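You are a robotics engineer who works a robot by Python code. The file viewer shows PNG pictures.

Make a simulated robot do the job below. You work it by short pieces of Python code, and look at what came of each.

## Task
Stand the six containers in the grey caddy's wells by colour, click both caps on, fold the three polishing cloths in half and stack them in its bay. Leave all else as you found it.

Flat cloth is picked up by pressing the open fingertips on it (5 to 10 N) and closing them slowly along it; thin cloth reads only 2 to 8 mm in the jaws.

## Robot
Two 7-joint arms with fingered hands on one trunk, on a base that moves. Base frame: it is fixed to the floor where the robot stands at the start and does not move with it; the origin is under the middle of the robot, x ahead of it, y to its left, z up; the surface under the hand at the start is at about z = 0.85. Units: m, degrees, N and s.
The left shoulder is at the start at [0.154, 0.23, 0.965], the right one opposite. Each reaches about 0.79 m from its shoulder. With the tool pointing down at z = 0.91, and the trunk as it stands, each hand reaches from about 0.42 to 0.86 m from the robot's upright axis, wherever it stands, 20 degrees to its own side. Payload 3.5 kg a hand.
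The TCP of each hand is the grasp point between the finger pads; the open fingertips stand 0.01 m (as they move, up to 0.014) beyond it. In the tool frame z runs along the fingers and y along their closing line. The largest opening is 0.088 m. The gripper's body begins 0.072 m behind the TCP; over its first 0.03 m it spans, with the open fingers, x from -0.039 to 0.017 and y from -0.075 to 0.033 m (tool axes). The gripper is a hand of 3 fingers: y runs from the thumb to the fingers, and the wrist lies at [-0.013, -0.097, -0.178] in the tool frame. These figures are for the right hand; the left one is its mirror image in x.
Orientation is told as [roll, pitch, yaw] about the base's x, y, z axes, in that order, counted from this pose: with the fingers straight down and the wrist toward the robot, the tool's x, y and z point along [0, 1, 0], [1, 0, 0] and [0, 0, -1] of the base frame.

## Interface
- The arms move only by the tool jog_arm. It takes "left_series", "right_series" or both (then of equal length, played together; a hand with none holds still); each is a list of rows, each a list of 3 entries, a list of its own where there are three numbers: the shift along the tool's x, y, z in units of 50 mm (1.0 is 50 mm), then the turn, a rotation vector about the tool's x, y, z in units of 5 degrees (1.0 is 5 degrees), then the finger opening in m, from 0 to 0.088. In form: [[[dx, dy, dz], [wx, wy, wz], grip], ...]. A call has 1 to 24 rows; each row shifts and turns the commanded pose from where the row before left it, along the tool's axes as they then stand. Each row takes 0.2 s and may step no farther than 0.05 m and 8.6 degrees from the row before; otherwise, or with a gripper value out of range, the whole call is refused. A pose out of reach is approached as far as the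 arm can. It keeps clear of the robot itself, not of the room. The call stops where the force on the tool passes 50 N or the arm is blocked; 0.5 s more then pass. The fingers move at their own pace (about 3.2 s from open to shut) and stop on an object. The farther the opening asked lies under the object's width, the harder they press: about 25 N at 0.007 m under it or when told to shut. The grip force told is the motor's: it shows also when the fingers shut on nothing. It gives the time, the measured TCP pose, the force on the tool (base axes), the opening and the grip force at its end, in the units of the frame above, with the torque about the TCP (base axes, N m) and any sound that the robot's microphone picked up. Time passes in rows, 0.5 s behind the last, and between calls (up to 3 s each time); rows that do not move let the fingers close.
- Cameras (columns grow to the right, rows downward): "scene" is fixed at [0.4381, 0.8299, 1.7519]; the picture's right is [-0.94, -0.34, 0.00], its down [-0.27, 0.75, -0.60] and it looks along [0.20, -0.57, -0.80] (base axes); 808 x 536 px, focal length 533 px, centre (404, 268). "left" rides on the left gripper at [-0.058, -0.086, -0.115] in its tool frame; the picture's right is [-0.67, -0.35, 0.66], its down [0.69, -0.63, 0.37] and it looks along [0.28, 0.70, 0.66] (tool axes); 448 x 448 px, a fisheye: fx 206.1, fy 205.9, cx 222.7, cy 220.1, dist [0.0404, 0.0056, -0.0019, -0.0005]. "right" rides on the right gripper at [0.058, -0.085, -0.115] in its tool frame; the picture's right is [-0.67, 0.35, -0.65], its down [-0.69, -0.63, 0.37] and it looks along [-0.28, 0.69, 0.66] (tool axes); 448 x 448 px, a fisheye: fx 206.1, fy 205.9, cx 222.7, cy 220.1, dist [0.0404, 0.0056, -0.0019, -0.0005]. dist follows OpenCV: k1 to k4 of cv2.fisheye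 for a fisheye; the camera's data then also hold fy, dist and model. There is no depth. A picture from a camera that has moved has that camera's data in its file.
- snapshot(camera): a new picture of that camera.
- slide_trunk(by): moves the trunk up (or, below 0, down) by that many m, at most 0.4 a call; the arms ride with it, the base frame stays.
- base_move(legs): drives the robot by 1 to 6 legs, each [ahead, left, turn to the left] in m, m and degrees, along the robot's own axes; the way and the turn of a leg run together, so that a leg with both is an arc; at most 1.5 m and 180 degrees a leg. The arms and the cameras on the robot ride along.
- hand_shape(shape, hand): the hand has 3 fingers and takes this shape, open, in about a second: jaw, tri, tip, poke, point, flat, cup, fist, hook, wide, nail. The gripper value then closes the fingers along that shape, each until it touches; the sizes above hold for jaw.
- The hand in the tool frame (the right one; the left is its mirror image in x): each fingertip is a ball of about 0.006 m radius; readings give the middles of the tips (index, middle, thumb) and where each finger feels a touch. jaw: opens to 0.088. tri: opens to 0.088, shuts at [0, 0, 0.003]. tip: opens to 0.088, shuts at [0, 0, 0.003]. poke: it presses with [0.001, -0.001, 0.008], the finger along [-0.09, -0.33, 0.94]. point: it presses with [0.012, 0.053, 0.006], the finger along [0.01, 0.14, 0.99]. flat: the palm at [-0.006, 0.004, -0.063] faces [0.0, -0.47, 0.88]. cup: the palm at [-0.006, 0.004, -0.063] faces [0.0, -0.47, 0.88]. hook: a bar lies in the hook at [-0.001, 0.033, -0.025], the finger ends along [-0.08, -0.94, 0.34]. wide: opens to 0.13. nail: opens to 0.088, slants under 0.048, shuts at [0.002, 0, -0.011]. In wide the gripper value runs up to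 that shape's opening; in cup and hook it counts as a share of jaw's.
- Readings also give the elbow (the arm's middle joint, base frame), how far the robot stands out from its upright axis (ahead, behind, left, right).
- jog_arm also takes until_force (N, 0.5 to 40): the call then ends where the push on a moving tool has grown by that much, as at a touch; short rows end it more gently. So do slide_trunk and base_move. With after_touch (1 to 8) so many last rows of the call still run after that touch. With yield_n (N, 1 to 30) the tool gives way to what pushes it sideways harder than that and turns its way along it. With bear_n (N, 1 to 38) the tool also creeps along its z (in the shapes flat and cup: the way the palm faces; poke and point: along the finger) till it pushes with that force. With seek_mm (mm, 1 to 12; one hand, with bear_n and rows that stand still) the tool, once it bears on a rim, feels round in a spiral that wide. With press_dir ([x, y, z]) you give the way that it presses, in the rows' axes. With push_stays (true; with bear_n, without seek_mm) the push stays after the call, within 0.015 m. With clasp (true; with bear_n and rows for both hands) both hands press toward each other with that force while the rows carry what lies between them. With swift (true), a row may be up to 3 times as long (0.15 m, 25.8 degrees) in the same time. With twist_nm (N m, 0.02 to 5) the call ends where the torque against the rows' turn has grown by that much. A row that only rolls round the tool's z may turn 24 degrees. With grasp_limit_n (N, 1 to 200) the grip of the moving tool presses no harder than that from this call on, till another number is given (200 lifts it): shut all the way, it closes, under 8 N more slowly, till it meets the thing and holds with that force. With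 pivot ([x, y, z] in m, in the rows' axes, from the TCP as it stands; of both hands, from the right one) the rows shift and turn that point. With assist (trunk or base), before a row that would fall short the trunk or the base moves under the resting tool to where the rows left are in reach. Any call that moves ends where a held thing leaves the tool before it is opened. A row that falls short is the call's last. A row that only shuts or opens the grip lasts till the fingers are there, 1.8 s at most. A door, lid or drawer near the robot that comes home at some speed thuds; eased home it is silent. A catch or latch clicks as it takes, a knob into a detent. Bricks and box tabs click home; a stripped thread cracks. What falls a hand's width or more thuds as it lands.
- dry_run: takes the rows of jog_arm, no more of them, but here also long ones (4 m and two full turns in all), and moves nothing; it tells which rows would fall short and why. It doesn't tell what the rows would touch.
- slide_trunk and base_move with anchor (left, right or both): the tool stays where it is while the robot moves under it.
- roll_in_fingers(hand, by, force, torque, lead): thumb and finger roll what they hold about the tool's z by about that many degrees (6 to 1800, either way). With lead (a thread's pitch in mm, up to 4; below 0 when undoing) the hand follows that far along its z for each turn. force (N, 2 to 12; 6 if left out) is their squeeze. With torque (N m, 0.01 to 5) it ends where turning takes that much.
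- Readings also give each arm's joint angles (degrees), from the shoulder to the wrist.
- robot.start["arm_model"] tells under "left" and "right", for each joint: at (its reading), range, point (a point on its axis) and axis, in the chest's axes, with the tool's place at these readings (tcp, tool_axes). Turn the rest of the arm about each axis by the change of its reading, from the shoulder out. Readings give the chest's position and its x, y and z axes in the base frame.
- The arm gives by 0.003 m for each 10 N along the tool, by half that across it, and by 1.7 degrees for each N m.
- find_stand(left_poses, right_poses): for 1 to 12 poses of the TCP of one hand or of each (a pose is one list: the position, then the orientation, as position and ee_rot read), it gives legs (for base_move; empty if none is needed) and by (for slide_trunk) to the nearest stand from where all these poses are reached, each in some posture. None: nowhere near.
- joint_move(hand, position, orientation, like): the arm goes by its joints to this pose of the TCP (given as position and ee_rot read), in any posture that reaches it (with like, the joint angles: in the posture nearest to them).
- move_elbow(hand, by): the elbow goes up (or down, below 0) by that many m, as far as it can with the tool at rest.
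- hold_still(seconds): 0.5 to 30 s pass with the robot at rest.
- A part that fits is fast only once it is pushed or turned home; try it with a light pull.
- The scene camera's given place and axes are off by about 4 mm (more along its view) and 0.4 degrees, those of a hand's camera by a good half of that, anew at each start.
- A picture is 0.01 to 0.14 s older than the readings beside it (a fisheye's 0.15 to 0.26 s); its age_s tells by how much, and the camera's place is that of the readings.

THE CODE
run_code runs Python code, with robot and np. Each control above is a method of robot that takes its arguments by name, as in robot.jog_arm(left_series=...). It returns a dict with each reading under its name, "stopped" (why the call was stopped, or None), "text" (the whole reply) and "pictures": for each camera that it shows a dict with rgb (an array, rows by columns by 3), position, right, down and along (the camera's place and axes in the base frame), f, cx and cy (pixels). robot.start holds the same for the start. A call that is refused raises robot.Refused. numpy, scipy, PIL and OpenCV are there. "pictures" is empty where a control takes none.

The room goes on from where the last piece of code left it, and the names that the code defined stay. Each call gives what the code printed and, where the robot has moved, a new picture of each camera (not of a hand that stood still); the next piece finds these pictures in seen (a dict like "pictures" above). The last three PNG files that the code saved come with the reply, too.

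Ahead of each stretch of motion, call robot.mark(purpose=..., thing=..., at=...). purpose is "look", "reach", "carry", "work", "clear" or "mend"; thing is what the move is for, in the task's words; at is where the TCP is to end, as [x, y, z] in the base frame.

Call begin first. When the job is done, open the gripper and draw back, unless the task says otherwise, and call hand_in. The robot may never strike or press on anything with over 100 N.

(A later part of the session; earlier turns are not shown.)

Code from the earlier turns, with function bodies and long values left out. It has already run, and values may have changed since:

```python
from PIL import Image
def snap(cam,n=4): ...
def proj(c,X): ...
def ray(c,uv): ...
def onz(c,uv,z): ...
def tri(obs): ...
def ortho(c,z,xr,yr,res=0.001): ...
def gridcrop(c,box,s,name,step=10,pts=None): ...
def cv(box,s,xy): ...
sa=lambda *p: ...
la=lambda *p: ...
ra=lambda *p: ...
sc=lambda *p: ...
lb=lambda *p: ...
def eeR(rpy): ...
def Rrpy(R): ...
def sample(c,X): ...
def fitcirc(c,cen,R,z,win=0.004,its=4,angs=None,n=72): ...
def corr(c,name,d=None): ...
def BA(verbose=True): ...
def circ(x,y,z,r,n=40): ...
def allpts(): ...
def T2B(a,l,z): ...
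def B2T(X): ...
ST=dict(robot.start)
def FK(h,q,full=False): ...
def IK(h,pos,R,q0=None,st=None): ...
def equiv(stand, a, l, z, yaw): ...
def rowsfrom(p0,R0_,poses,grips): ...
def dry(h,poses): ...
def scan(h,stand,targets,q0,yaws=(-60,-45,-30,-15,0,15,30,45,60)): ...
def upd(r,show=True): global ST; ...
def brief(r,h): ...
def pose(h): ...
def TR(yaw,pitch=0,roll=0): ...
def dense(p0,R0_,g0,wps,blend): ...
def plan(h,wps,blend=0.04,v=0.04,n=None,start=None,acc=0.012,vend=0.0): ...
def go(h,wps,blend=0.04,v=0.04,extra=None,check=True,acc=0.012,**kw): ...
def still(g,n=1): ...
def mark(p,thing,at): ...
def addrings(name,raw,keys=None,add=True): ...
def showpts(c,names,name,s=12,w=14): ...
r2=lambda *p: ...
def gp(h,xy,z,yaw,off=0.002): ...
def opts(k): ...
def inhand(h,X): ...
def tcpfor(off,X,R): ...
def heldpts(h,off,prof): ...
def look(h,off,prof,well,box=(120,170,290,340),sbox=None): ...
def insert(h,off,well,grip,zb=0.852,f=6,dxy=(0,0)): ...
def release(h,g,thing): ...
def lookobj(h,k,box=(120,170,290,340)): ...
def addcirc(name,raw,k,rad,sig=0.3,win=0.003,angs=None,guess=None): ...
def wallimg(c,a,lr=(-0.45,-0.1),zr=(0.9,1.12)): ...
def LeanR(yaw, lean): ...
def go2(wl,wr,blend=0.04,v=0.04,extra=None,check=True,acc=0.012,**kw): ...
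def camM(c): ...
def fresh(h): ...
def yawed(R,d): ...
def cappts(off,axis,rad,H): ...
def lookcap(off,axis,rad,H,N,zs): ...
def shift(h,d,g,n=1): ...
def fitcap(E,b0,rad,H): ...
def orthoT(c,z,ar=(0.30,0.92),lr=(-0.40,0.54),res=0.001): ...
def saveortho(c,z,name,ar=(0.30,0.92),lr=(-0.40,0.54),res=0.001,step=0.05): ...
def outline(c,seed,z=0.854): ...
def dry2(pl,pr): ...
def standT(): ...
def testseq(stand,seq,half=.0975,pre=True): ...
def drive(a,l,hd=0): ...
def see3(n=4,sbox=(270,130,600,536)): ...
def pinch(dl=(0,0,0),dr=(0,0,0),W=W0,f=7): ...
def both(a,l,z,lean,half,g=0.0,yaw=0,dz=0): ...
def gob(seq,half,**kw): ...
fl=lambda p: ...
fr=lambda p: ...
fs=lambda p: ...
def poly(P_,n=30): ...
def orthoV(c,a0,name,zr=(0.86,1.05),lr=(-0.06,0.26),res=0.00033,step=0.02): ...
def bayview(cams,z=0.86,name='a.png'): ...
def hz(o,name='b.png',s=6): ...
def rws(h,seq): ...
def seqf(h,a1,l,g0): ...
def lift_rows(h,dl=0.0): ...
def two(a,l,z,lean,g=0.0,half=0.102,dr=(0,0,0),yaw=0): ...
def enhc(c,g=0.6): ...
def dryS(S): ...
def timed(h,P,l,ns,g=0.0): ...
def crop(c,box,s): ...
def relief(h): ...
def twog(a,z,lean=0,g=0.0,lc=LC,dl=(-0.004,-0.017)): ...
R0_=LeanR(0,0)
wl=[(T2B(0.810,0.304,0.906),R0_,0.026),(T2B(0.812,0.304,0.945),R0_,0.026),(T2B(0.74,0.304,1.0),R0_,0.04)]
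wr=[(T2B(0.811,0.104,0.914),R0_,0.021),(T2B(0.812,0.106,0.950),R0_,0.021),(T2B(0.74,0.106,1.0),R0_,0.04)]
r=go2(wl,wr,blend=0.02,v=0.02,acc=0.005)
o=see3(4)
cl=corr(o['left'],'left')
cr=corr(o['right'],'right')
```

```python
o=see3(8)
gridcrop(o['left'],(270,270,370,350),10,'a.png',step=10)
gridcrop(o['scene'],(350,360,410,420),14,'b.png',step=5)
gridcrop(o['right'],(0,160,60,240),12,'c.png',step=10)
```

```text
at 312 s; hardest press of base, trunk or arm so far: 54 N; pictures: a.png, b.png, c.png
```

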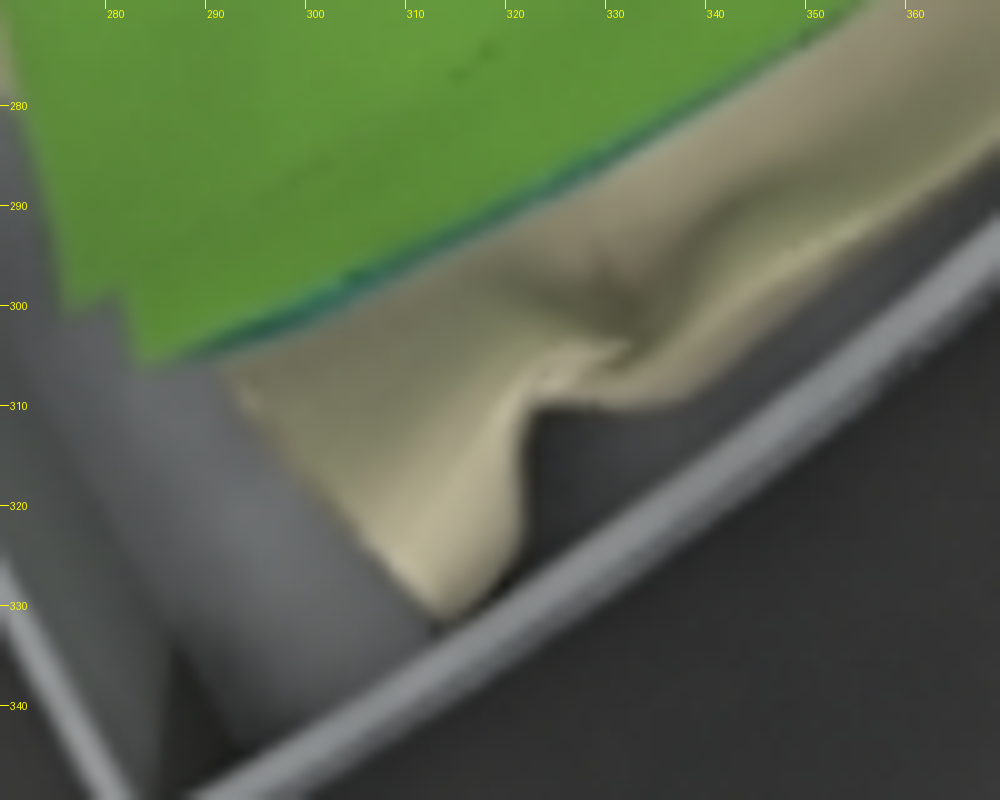

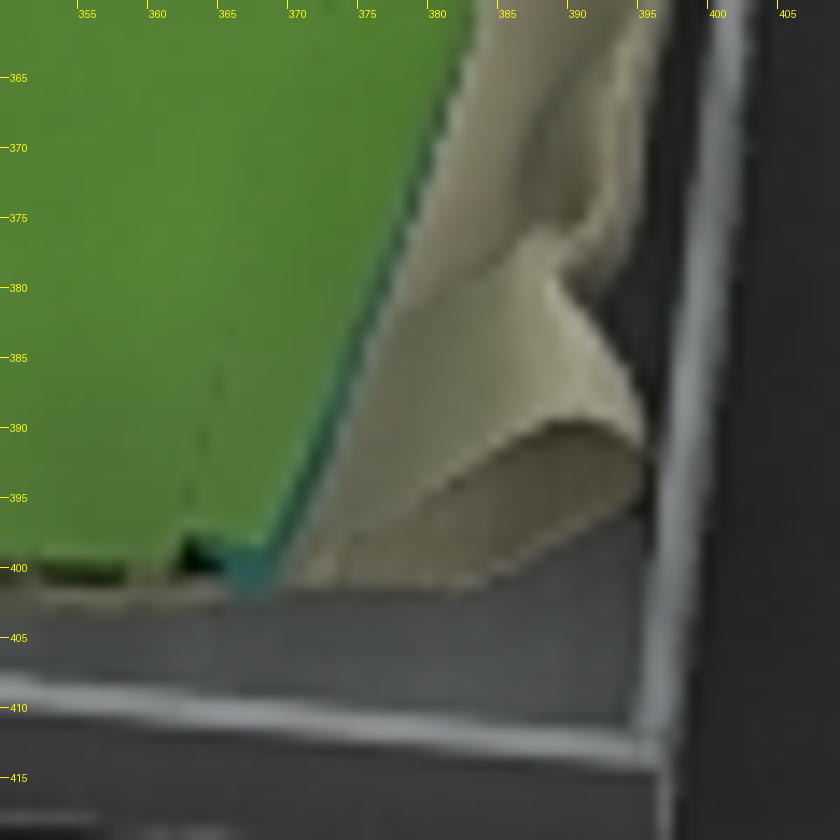

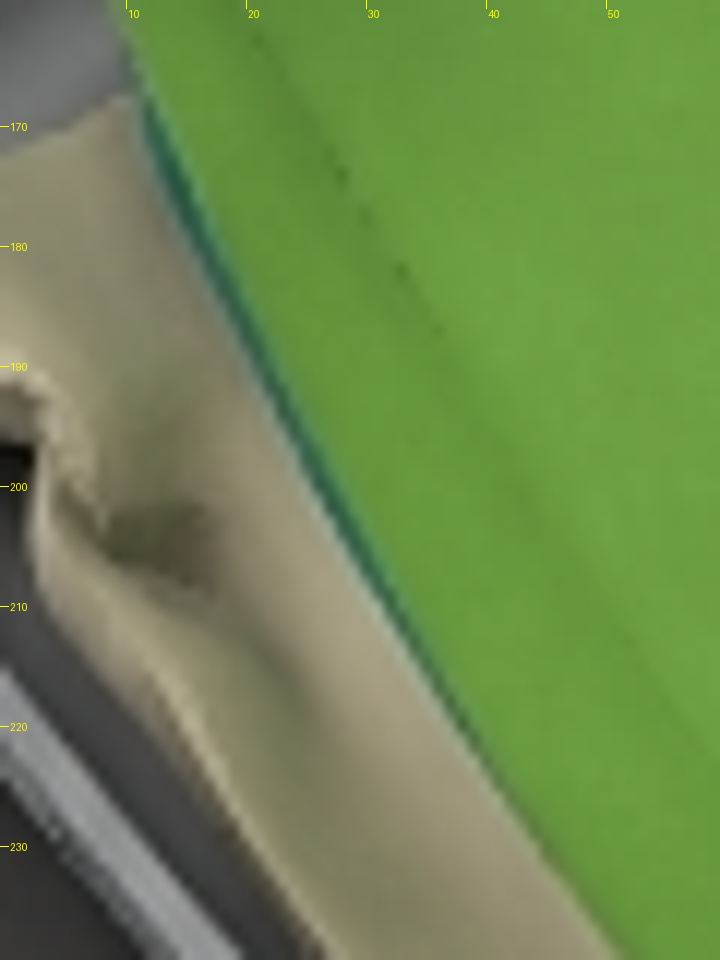

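```python
cl=corr(o['left'],'left');cr=corr(o['right'],'right');cs=corr(o['scene'],'scene')
for nm,ob in [('loop top',[(cl,(310,328.5)),(cs,(390.5,389.3))]),('loop tip',[(cl,(314,331.5)),(cs,(395.3,392.5))]),('kink',[(cl,(324,308)),(cs,(389,379.5)),(cr,(2,191.5))]),('kink2',[(cl,(331,304)),(cs,(388,376.5)),(cr,(7,202))]),('green crease L',[(cl,(250,239)),(cs,(304,387.5)),(cr,(79,125))])]:
    X,e=tri(ob);print(nm,B2T(X),e)
```

```text
loop top [0.6826 0.3157 0.8897] [array([-1.1, -1.9]), array([1.3, 0.2])]
loop tip [0.6763 0.3166 0.8806] [array([-0.2, -0.3]), array([0.2, 0. ])]
kink [0.6903 0.2945 0.8852] [array([-1.9,  1.3]), array([-0.1, -0.6]), array([0.7, 1.5])]
kink2 [0.6909 0.286  0.8768] [array([-1.1,  0.2]), array([1.2, 0. ]), array([ 1.6, -0.3])]
green crease L [0.833  0.3246 0.8789] [array([-1.1, -0.5]), array([1.7, 1. ]), array([1.7, 0.3])]
at 312 s; hardest press of base, trunk or arm so far: 54 N; pictures: none, as the robot has not moved
```

```python
wl=[(T2B(0.59,0.315,1.03),LeanR(0,0),0.06)]
wr=[(T2B(0.59,0.085,1.03),LeanR(0,0),0.06)]
mark('clear','caddy',wl[-1][0])
try:
    r=go2(wl,wr,blend=0.02,v=0.03,acc=0.008)
    print(r['stopped'],B2T(r['left_elbow']),B2T(r['right_elbow']))
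    o=see3(6,(270,130,480,440))
except RuntimeError as e: print(e)
```

```text
t 314.2 stop None left T [0.5901 0.3156 1.03  ] rot [ 0.2  0.2 -0. ] F [-0.1, -0.7, 0.3] open 0.0584 gf 0.0 q [131.2, 66.6, -62.3, 104.7, 127.2, -121.8, 108.9]
   > left joints allow a turn about the tool's z of: [90.0, -70.0]
   > right joints allow a turn about the tool's z of: [110.0, -30.0]
   > hardest press of base, trunk or arm so far: 54 N
   > stops so far: 1
t 314.2 stop None right T [0.59   0.0854 1.03  ] rot [-0.3 -0.1 -0.3] F [3.8, 0.0, -2.0] open 0.0611 gf 0.0 q [139.1, 64.6, -72.5, 103.3, -129.5, 114.2, -148.1]
   > left joints allow a turn about the tool's z of: [90.0, -70.0]
   > right joints allow a turn about the tool's z of: [110.0, -30.0]
   > hardest press of base, trunk or arm so far: 54 N
   > stops so far: 1
   rows 9 err [-0.      0.0006  0.    ] [-0.0001  0.0004  0.    ]
None [0.4019 0.5776 1.098 ] [ 0.3935 -0.1835  1.124 ]
at 314 s; hardest press of base, trunk or arm so far: 54 N; pictures: scene, right, left, a.png, b.png
```

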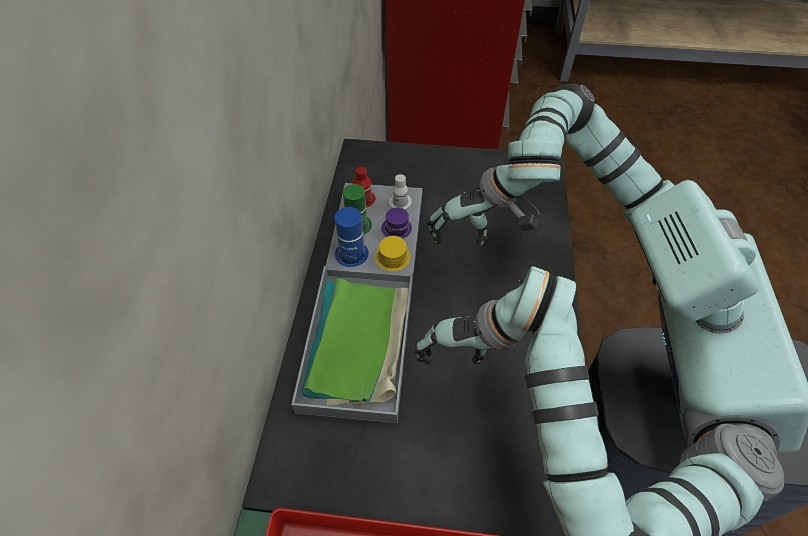

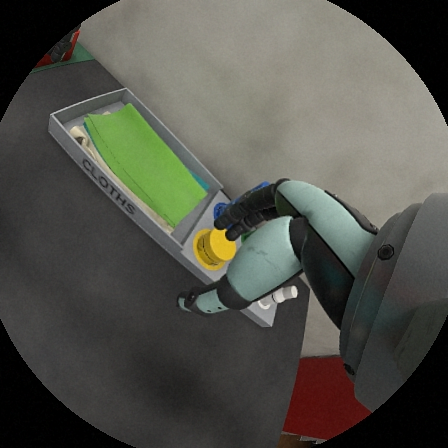

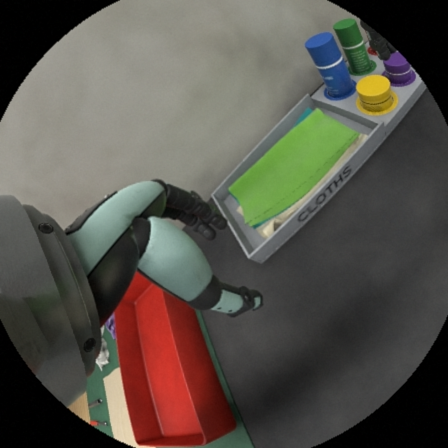

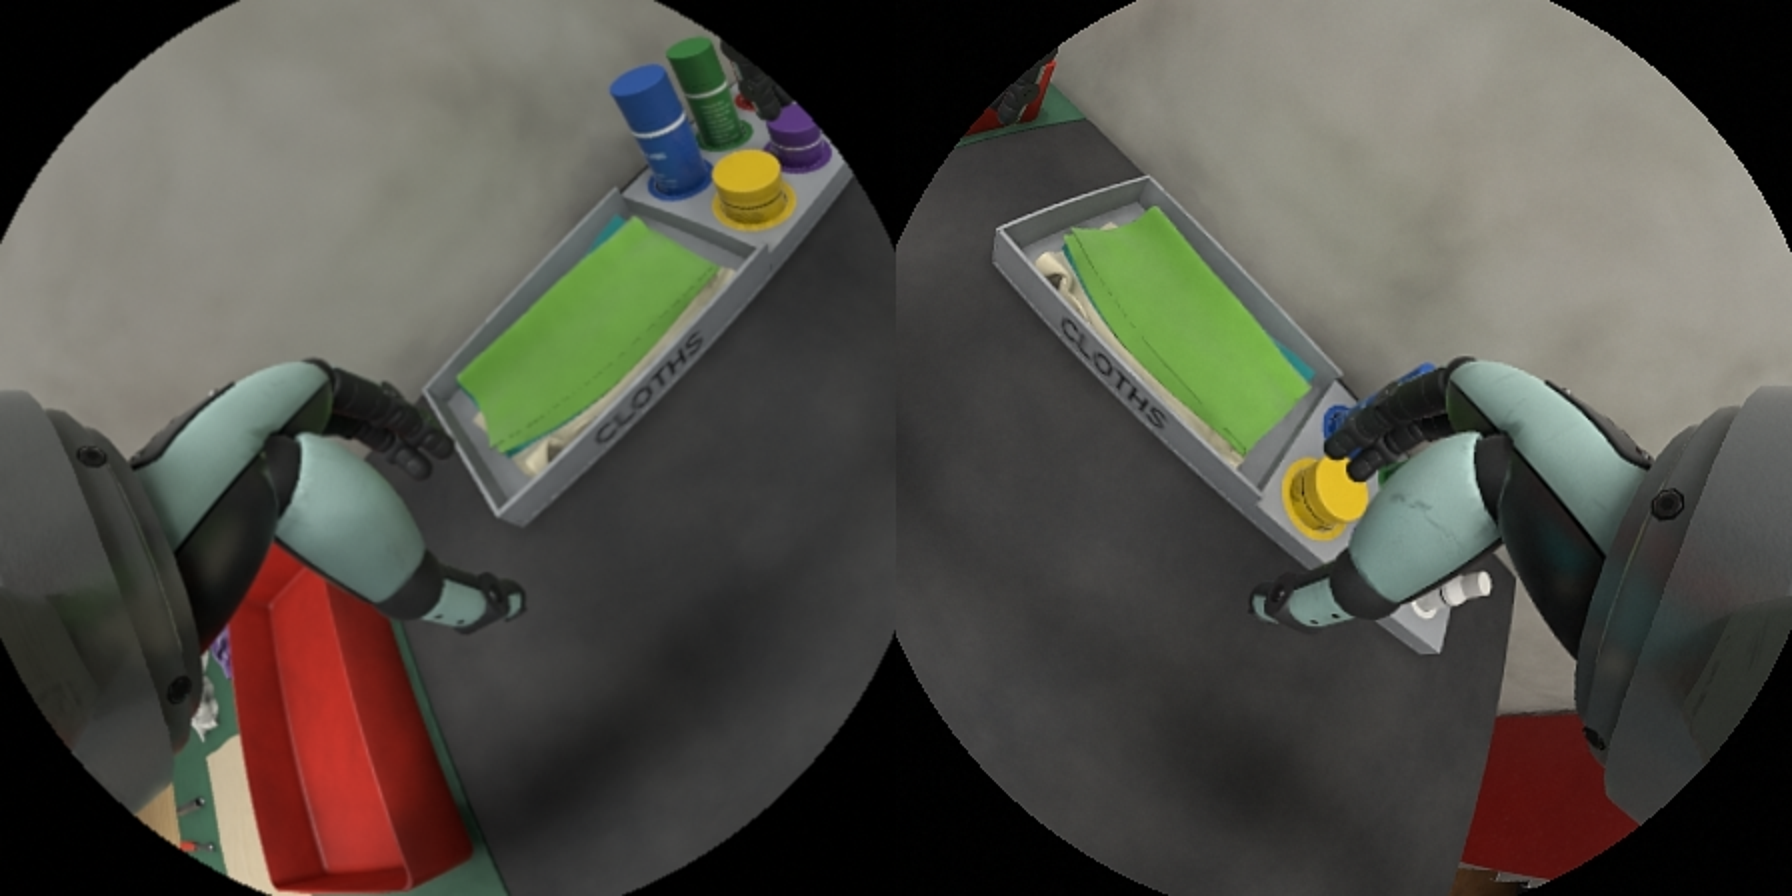

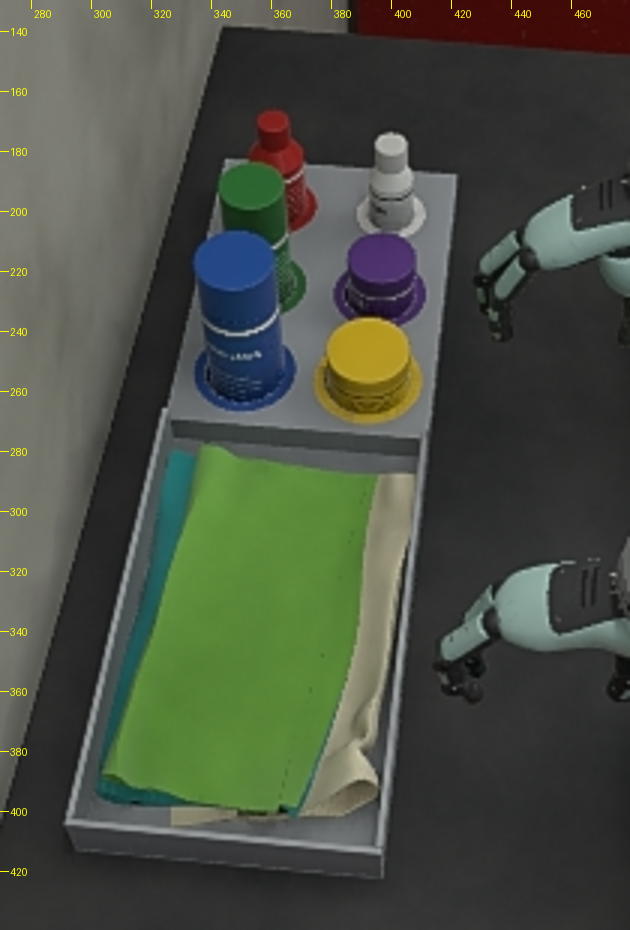

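```python
s0=robot.start['pictures']['scene']['rgb'];s1=o['scene']['rgb']
Image.fromarray(np.vstack([s0,s1])).resize((1212,1608),Image.BICUBIC).save('a.png')
```

```text
at 314 s; hardest press of base, trunk or arm so far: 54 N; pictures: a.png
```

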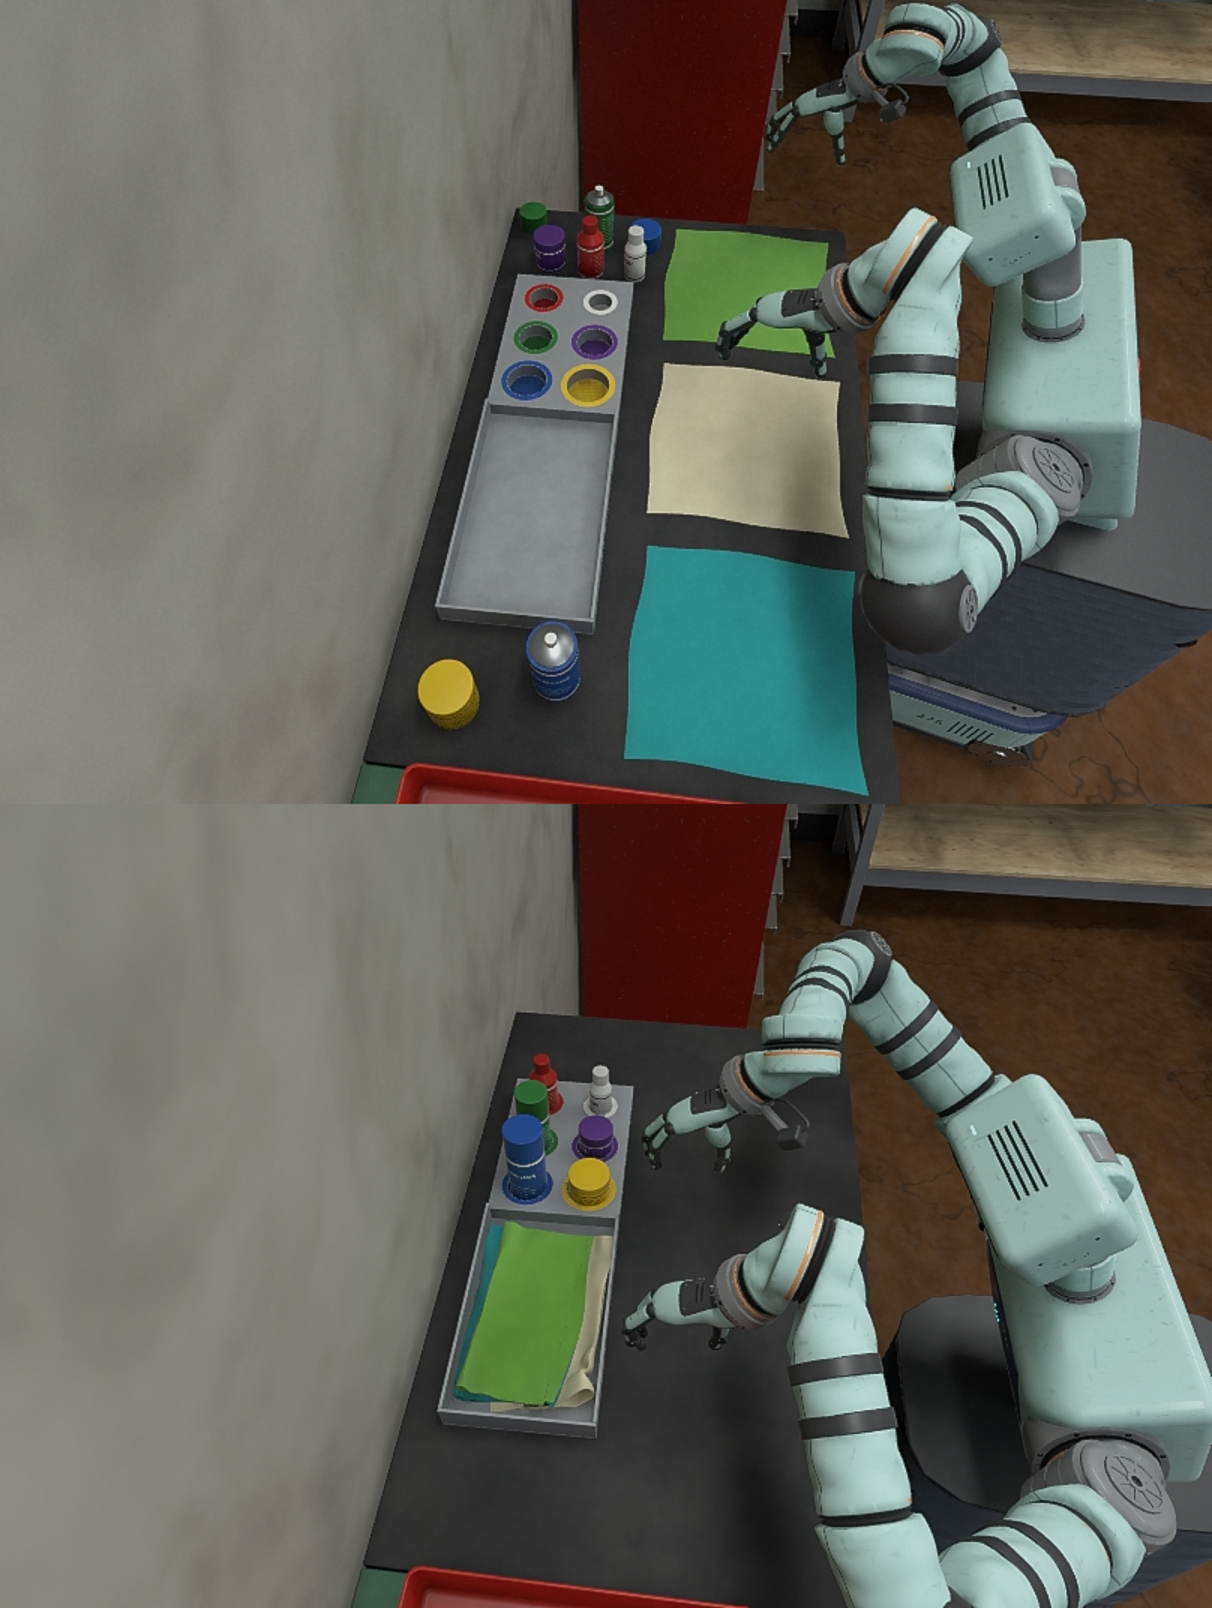

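Request:
hand_in()

```text
Handed in.
```

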